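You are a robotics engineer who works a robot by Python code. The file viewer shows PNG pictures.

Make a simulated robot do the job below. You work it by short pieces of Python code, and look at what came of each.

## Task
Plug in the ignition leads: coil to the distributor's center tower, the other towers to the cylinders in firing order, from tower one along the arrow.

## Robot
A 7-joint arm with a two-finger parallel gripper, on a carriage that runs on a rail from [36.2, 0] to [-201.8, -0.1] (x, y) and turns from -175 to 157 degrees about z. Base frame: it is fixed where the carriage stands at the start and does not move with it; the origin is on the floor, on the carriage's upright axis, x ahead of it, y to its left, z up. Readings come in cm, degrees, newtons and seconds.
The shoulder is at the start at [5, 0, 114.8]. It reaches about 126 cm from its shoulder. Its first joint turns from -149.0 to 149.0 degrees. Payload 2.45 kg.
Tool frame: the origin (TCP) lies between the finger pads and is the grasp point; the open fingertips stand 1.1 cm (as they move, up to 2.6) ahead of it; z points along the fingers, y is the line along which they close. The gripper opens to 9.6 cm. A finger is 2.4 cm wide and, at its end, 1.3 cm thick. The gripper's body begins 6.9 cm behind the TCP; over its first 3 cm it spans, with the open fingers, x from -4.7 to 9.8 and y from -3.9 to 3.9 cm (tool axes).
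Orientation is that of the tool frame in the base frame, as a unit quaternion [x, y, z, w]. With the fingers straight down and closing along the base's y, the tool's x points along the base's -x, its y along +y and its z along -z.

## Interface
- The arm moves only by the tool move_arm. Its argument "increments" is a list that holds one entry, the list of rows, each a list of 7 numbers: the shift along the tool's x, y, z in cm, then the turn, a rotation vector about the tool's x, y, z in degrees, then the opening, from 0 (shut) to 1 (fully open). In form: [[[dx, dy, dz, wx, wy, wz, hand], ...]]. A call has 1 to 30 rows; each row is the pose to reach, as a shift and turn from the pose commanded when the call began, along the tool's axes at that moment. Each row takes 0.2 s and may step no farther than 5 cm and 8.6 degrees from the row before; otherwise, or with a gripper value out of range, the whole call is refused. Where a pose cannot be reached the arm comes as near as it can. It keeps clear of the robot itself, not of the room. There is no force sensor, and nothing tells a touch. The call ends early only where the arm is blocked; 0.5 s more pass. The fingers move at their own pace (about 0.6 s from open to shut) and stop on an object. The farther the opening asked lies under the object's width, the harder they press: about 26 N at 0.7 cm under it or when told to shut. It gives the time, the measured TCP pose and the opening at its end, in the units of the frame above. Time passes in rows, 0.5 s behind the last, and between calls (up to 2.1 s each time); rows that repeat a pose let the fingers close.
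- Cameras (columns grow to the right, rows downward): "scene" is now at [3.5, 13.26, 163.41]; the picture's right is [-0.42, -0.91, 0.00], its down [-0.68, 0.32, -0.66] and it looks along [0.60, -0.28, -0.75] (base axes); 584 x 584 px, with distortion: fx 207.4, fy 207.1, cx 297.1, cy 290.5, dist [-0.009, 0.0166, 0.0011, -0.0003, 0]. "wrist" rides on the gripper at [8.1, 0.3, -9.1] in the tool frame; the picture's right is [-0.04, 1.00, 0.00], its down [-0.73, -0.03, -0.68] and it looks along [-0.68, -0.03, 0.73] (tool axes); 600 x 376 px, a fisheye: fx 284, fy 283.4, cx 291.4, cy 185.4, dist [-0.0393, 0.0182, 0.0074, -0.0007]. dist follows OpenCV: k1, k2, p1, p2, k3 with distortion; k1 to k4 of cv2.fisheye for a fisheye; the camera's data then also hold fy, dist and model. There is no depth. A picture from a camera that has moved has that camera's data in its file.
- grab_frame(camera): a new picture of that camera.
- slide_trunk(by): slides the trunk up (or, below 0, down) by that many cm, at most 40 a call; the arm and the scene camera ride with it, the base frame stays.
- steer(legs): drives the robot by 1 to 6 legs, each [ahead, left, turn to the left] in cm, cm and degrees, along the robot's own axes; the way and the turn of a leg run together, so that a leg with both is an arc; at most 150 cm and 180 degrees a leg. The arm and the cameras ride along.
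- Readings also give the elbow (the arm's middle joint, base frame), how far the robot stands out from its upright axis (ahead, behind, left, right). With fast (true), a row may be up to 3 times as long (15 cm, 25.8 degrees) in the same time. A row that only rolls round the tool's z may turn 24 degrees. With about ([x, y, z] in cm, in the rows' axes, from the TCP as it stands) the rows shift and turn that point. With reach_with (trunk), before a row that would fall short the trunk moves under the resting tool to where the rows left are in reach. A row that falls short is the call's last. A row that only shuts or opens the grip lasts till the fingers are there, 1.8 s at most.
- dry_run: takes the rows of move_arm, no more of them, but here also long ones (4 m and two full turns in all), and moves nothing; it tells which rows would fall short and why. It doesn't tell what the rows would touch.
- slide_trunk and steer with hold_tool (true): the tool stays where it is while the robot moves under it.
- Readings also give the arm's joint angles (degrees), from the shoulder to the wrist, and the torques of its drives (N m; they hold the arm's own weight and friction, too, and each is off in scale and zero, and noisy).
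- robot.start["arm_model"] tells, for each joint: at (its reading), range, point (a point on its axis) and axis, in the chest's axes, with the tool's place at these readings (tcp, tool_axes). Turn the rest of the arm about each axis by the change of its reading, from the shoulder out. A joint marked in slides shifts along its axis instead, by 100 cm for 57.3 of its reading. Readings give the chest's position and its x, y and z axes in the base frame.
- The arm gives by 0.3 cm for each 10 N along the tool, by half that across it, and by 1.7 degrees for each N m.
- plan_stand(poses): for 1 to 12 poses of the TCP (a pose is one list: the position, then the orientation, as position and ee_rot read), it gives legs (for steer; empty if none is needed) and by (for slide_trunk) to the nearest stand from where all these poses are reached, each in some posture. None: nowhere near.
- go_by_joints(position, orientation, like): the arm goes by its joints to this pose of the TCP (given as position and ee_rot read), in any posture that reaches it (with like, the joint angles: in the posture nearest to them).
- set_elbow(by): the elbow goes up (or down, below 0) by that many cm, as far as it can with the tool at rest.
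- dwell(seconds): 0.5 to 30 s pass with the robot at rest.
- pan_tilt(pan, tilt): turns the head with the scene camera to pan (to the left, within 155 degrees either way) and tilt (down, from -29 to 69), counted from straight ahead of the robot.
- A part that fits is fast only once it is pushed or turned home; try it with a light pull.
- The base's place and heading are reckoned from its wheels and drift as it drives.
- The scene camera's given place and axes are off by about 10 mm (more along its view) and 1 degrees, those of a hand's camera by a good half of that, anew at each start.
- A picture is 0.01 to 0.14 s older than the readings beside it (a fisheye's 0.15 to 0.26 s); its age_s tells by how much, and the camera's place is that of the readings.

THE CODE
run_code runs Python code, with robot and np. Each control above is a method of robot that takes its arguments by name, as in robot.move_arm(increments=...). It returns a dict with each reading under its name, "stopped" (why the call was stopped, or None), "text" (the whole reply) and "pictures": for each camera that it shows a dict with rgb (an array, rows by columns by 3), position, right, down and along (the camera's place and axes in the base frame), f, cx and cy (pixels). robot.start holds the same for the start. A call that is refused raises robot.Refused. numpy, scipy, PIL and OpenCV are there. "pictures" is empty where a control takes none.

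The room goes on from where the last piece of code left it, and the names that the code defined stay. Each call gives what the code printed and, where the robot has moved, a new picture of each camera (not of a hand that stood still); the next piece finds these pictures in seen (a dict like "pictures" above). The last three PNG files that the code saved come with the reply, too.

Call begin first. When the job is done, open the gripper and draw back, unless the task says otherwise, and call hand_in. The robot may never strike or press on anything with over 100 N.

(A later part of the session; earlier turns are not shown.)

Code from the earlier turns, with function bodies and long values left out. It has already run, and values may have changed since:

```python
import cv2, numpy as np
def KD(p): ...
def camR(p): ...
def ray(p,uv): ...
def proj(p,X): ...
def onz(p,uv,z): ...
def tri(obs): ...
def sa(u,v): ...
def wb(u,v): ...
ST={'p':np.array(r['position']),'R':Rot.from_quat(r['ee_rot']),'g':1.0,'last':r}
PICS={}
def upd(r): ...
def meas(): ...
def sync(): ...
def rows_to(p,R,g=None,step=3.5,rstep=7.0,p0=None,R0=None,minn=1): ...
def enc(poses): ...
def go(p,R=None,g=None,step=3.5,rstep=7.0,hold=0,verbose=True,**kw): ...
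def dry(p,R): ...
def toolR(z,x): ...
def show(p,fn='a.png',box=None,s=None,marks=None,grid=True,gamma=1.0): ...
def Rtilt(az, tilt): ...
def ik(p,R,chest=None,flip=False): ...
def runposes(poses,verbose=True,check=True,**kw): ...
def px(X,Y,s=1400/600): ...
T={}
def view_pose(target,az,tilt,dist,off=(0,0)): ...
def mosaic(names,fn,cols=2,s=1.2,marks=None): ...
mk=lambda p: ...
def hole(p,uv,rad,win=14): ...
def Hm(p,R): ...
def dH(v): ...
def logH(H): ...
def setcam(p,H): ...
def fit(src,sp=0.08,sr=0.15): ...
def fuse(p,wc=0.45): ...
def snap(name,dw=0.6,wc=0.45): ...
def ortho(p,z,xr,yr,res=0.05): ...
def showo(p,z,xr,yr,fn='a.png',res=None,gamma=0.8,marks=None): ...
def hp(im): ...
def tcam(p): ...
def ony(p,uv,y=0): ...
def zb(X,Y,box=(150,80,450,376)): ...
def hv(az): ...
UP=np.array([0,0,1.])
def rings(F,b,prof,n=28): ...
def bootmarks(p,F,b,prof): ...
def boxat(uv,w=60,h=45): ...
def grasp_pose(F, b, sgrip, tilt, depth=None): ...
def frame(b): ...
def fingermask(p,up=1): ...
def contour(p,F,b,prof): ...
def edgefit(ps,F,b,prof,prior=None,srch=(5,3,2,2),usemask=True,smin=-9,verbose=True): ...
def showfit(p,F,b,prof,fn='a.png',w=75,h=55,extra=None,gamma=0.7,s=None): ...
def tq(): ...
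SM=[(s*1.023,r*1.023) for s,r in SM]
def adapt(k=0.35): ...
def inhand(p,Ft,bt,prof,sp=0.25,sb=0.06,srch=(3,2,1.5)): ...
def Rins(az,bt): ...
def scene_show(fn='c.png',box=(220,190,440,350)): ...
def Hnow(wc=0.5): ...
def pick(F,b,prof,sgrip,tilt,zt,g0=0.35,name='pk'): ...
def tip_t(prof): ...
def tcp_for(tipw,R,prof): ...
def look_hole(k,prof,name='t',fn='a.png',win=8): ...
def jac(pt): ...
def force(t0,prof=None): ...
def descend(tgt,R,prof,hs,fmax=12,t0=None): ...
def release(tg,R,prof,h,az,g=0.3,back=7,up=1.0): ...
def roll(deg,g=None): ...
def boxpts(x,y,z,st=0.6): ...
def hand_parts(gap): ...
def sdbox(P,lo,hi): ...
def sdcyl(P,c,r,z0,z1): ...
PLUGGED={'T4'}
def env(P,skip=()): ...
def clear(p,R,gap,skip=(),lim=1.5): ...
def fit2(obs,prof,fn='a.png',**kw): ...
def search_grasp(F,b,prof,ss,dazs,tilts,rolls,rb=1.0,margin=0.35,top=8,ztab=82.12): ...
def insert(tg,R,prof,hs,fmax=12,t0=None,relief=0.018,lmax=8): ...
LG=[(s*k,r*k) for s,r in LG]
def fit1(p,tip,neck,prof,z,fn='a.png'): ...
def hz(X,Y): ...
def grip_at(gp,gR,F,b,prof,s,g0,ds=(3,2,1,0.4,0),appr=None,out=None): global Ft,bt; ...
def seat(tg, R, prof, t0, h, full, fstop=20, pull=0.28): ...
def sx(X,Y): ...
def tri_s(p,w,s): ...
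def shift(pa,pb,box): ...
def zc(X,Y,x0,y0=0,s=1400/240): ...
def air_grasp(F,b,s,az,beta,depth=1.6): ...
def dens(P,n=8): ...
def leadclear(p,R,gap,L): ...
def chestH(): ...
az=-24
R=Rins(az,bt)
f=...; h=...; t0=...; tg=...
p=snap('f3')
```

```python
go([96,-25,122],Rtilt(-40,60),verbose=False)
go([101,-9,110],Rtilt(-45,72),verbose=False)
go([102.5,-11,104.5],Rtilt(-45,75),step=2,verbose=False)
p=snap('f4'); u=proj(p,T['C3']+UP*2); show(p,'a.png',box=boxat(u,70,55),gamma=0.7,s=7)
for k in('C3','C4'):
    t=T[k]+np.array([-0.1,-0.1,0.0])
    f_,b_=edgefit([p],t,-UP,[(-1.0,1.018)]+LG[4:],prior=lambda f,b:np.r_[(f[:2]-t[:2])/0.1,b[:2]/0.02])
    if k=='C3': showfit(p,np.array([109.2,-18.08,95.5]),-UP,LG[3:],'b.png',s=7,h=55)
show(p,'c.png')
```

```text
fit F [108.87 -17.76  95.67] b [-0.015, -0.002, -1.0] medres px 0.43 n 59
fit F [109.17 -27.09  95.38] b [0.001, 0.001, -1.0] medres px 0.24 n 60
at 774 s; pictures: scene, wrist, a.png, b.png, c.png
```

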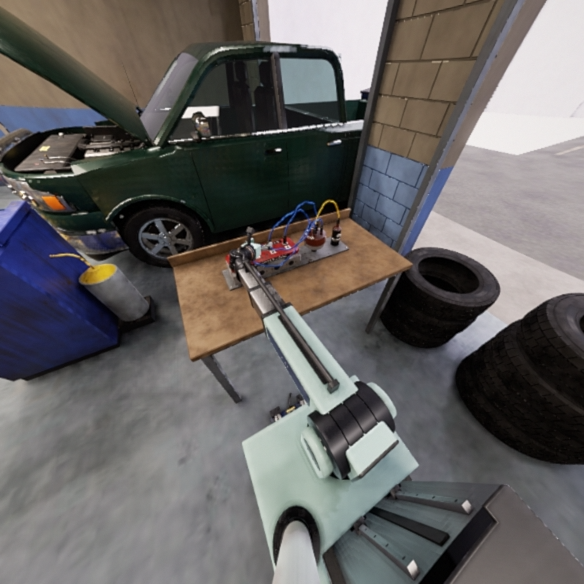

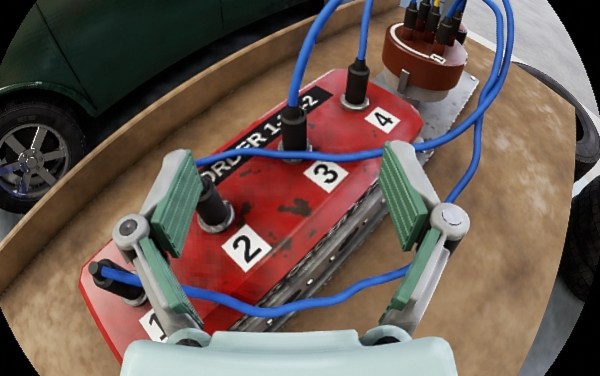

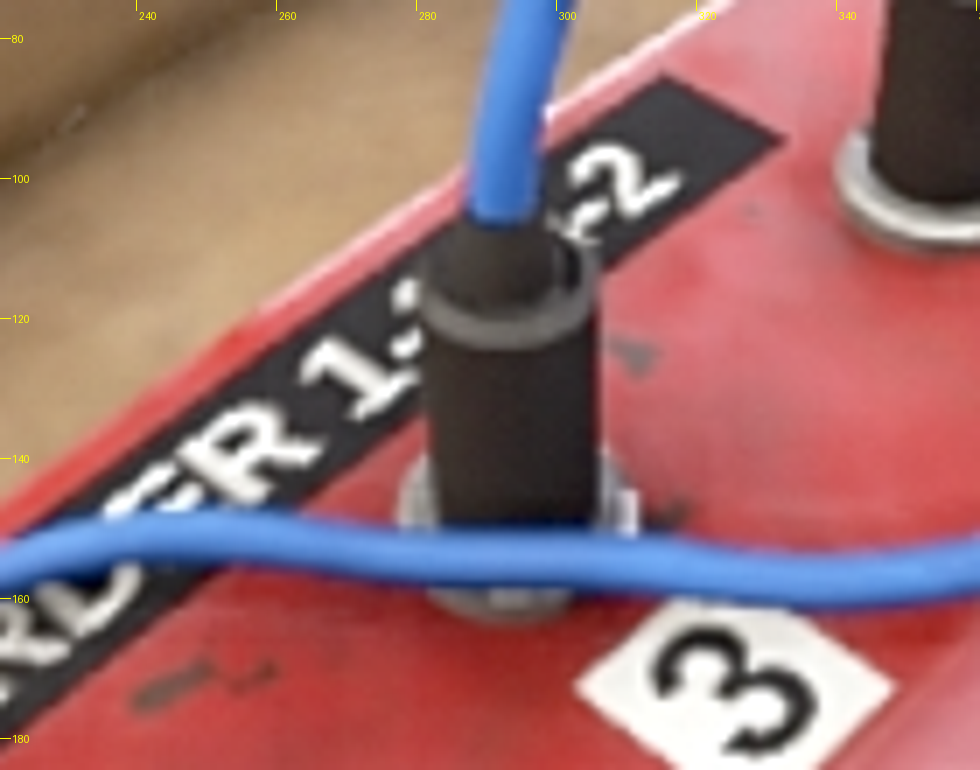

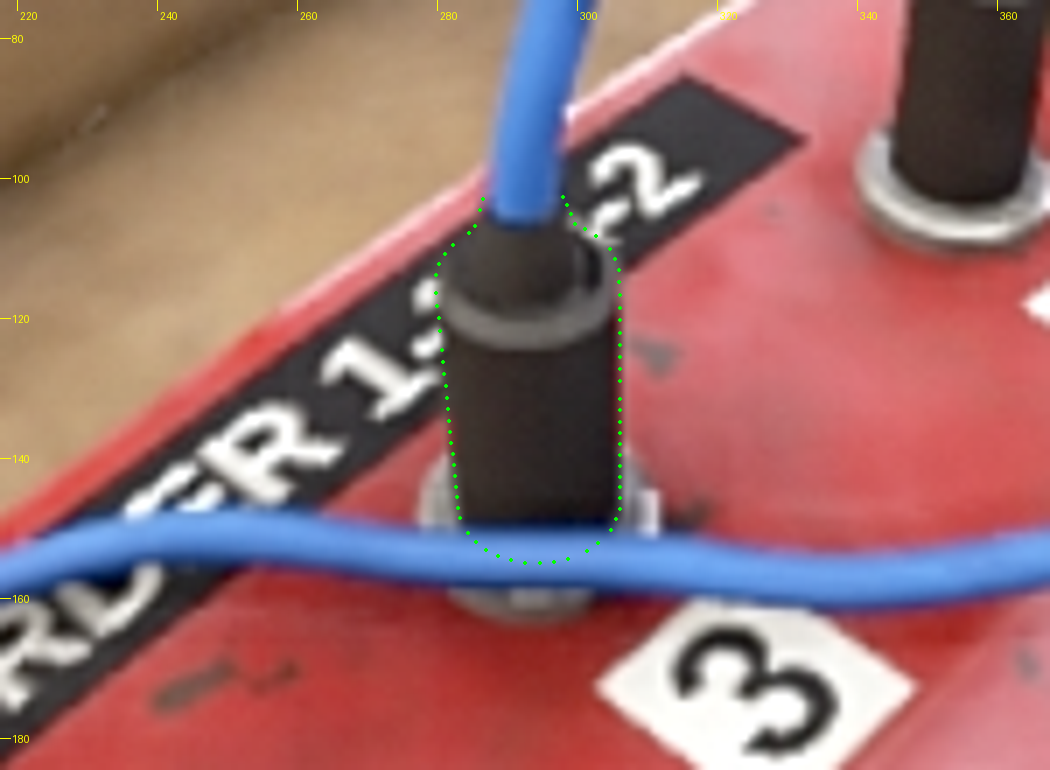

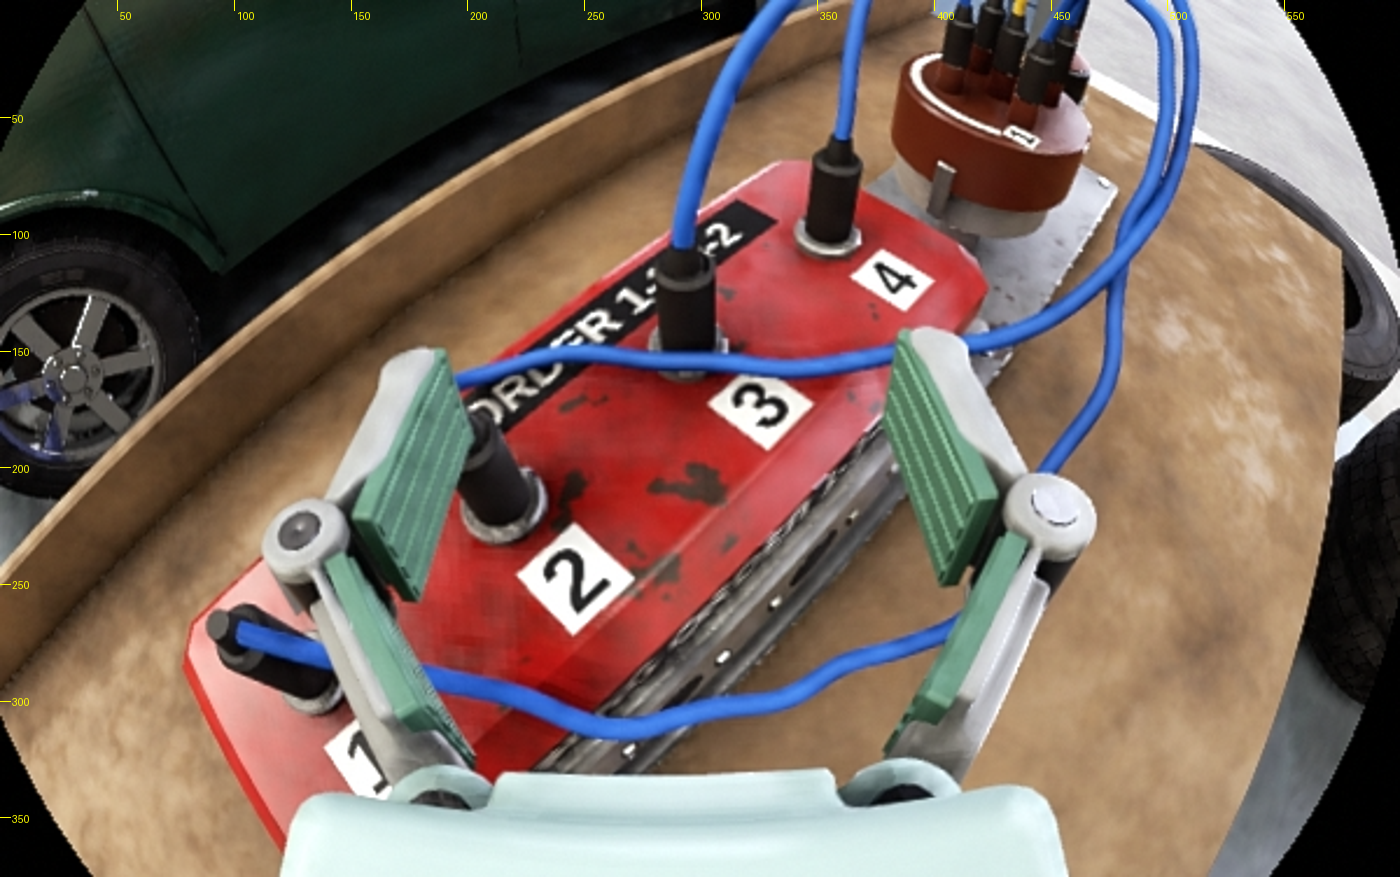

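```python
go([97,-8,116],Rtilt(-42,70),verbose=False)
W=[([92,-36,116],Rtilt(-25,66)),([95,-50,112],Rtilt(-5,70)),([98,-54,106],Rtilt(10,82))]
# pass from one wrist family to the other only if the joint limits allow; else stay in the present one
for w in W: print(ik(*w))
w=([97,-48,113],Rtilt(-48,72)); print(ik(*w))
go([93,-30,117],Rtilt(-45,68),verbose=False); go(*w)
p=snap('f5'); u=proj(p,T['TC']+UP*1); show(p,'a.png',box=boxat(u,65,50),gamma=0.7,s=9)
for k in('T1','T2','T3','T4','TC','CO'):
    t=T[k]+np.array([-0.1,-0.1,0.0])
    print(k,end=' ')
    try: edgefit([p],t,-UP,[(0.0,0.86)]+SM[3:],prior=lambda f,b:np.r_[(f[:2]-t[:2])/0.1,b[:2]/0.03],srch=(2.5,2,1.5))
    except Exception as e: print(e)
```

```text
(array([ 27.4,  99.6,   4.2,   4.2,   4. , -33.7, 175.7]), False)
(array([ 41.9,  93.7,   7.5,   7.5,  55.3, -43.3, 119.2]), True)
(array([ 45.9,  86. ,   9.9,   9.9,  83.1, -55.7,  90.6]), True)
(array([  27.7,   94.1,    7. ,    7. ,  -41.7,  -29.8, -135.8]), True)
t 778.9 pos [ 97.16 -48.03 112.69] err [ 0.16 -0.03 -0.31] rerr [ 0.58 -0.02  0.28] gap 8.69 J [27.8, 93.9, 7.1, 7.1, -40.6, -29.6, -136.4]
T1 fit F [106.68 -44.46  97.74] b [0.0, 0.001, -1.0] medres px 0.13 n 31
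T2 fit F [106.66 -49.6   97.82] b [-0.014, -0.021, -1.0] medres px 0.45 n 50
T3 arrays used as indices must be of integer (or boolean) type
T4 fit F [111.78 -49.52  97.59] b [-0.003, 0.005, -1.0] medres px 0.35 n 37
TC fit F [109.23 -47.07  97.88] b [0.001, 0.002, -1.0] medres px 0.23 n 24
CO fit F [109.32 -63.14  97.73] b [0.0, -0.002, -1.0] medres px 0.18 n 45
at 779 s; pictures: scene, wrist, a.png
```

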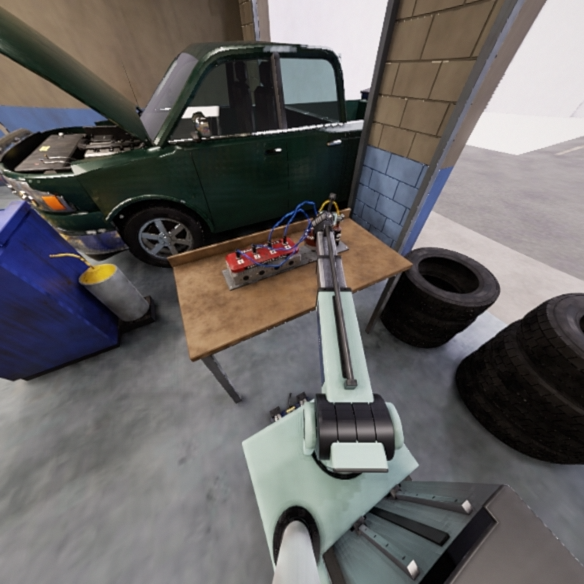

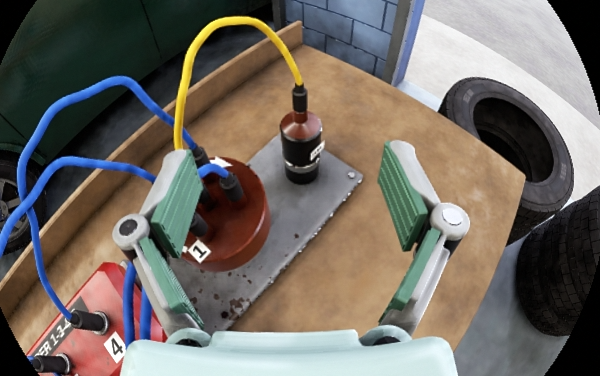

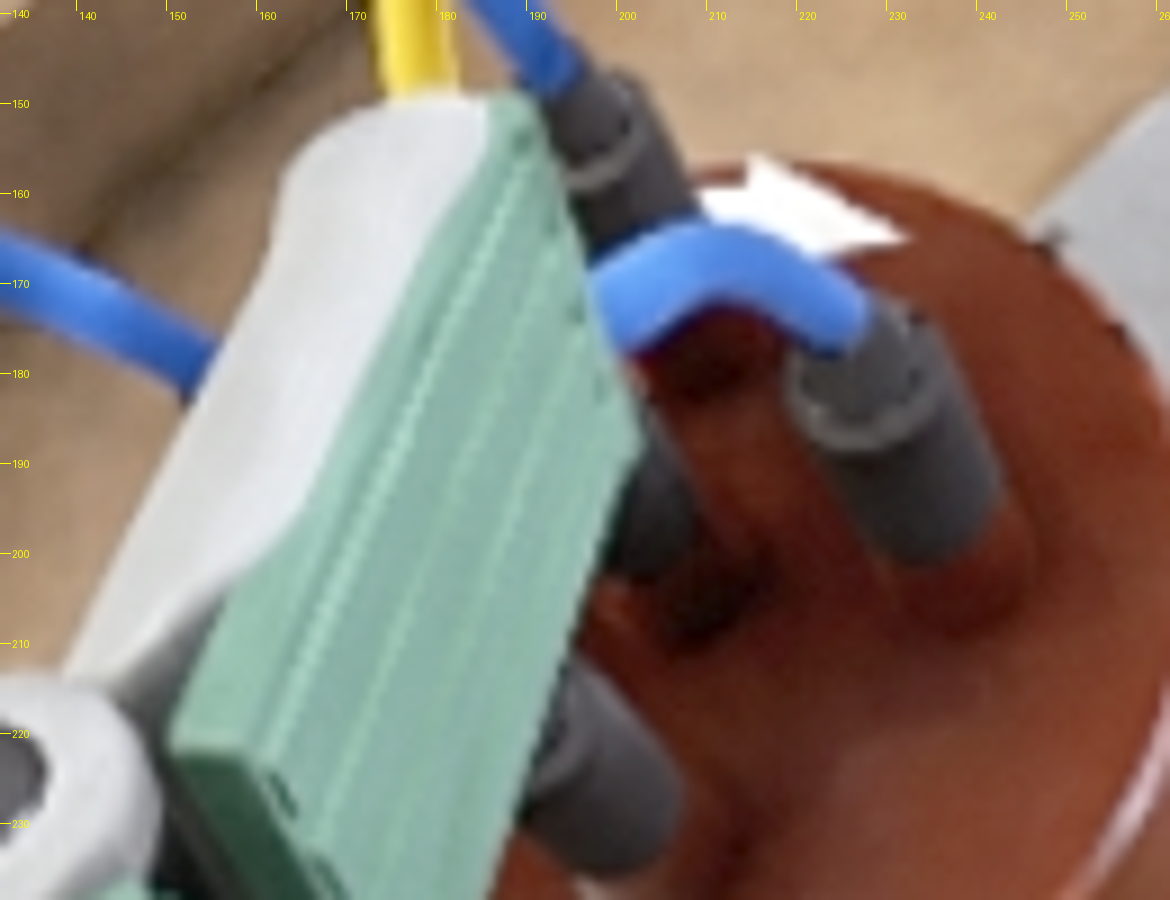

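```python
go([88,-55,117],Rtilt(-70,45),verbose=False)
go([86,-58,116],Rtilt(-80,0),verbose=False)
roll(230)
go([90,-58,110],Rtilt(25,55),verbose=False)
go([96,-54.5,99],Rtilt(12,90),step=2.5)
p=snap('f6'); u=proj(p,T['TC']+UP*1); show(p,'a.png',box=boxat(u,60,42),gamma=0.7,s=10)
for k in('T1','T2','T3','T4','TC','CO'):
    t=T[k]+np.array([-0.1,-0.1,0.0])
    print(k,end=' ')
    try: edgefit([p],t,-UP,[(0.0,0.86)]+SM[3:],prior=lambda f,b:np.r_[(f[:2]-t[:2])/0.1,b[:2]/0.03],srch=(2.5,2,1.5))
    except Exception as e: print(e)
```

```text
t 786.2 pos [ 86.17 -58.25 115.71] err [ 0.17 -0.25 -0.29] rerr [ 0.26 -0.01  0.16] gap 8.69 J [41.8, 104.4, 12.7, 12.7, 0.2, -104.7, 88.2]
t 790.4 pos [ 96.07 -54.62  98.7 ] err [ 0.07 -0.12 -0.3 ] rerr [ 0.41 -0.04  0.09] gap 8.69 J [47.5, 78.6, 10.2, 10.2, 96.8, -60.3, 77.1]
T1 fit F [106.54 -44.57  98.05] b [0.012, -0.007, -1.0] medres px 0.27 n 69
T2 fit F [106.14 -49.8   98.19] b [0.004, -0.001, -1.0] medres px 0.47 n 89
T3 fit F [111.77 -44.49  98.02] b [0.005, -0.01, -1.0] medres px 0.24 n 58
T4 fit F [111.77 -49.72  97.98] b [0.007, -0.028, -1.0] medres px 0.51 n 68
TC fit F [109.21 -46.99  98.  ] b [-0.005, 0.015, -1.0] medres px 0.25 n 67
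CO fit F [109.14 -63.12  98.  ] b [0.006, 0.002, -1.0] medres px 0.33 n 71
at 791 s; pictures: scene, wrist, a.png
```

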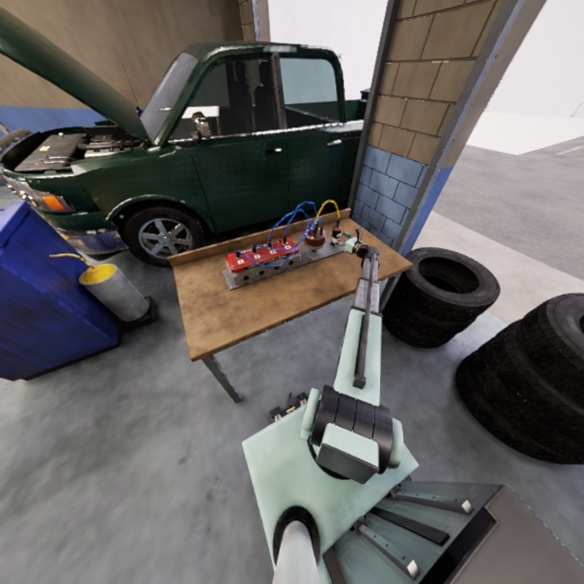

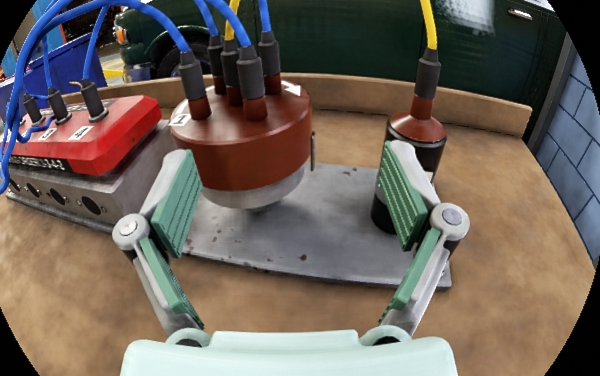

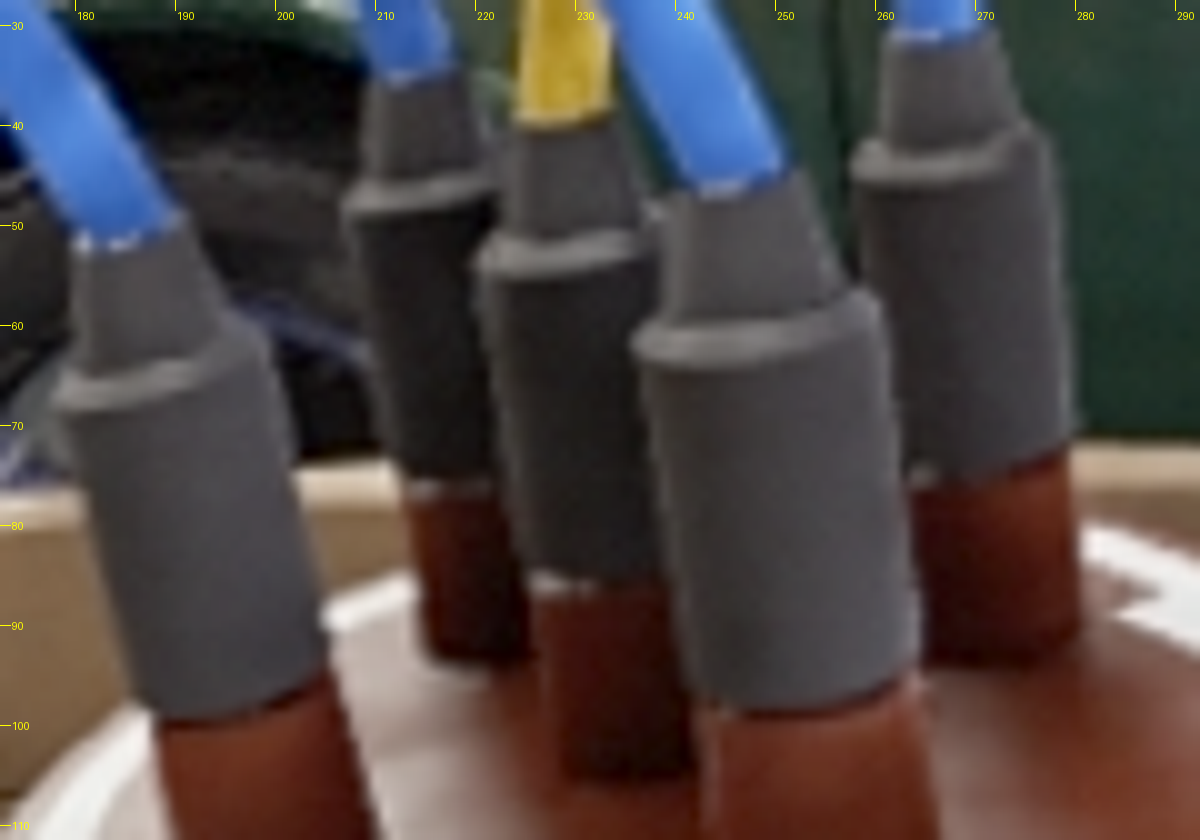

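```python
go([88,-56,103],Rtilt(14,85),g=1.0,verbose=False)
go([78,-52,118],Rtilt(25,65),g=1.0)
upd(robot.dwell(seconds=3))
p=snap('fin'); show(p,'a.png'); scene_show('c.png',box=(210,180,370,320))
```

```text
t 793.8 pos [ 78.1  -52.38 117.72] err [ 0.1  -0.38 -0.28] rerr [ 0.33  0.   -0.13] gap 9.56 J [56.9, 99.5, 7.8, 7.8, 64.0, -86.7, 102.3]
at 797 s; pictures: scene, wrist, a.png, c.png
```

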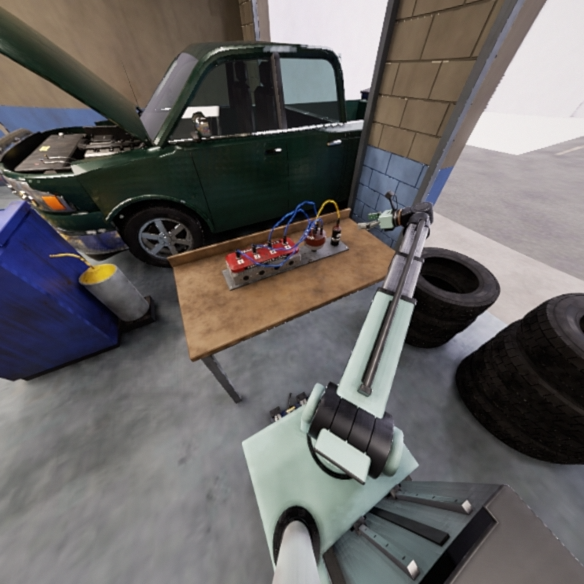

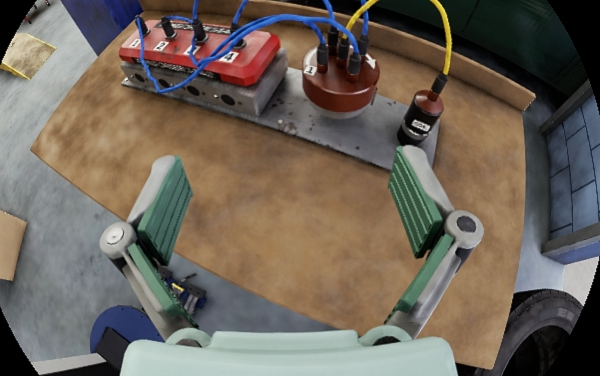

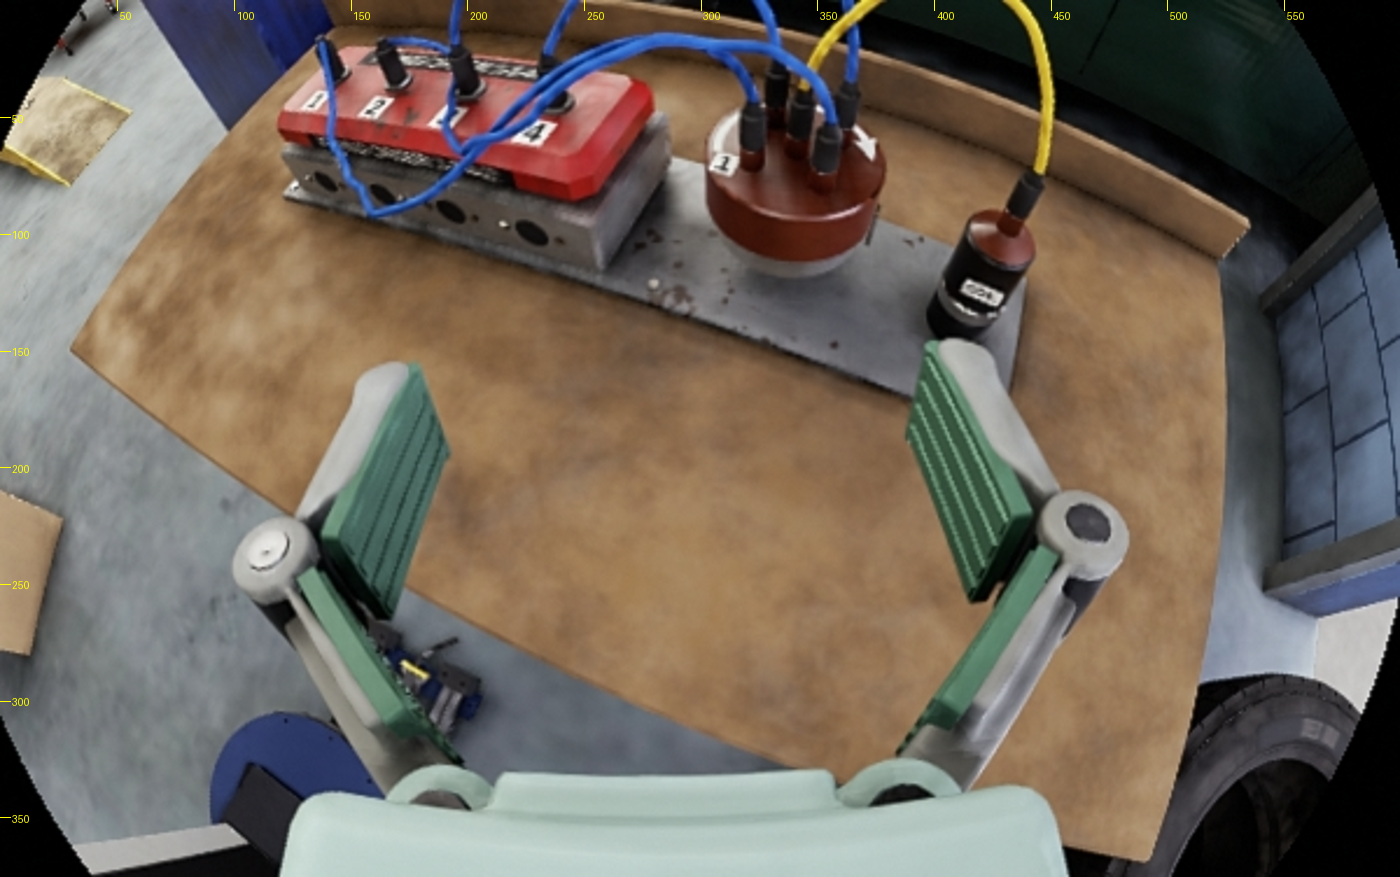

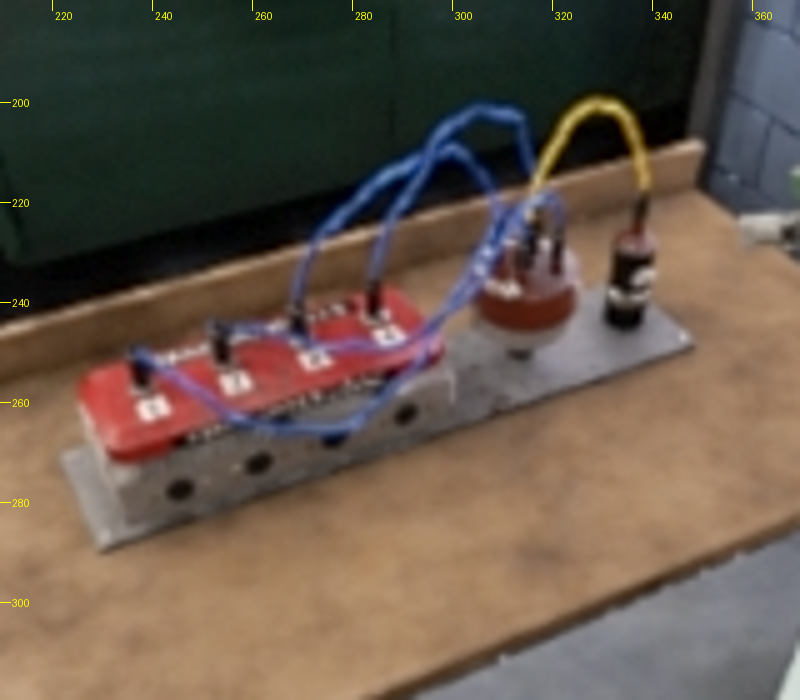

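Request:
hand_in()

```text
Handed in.
```

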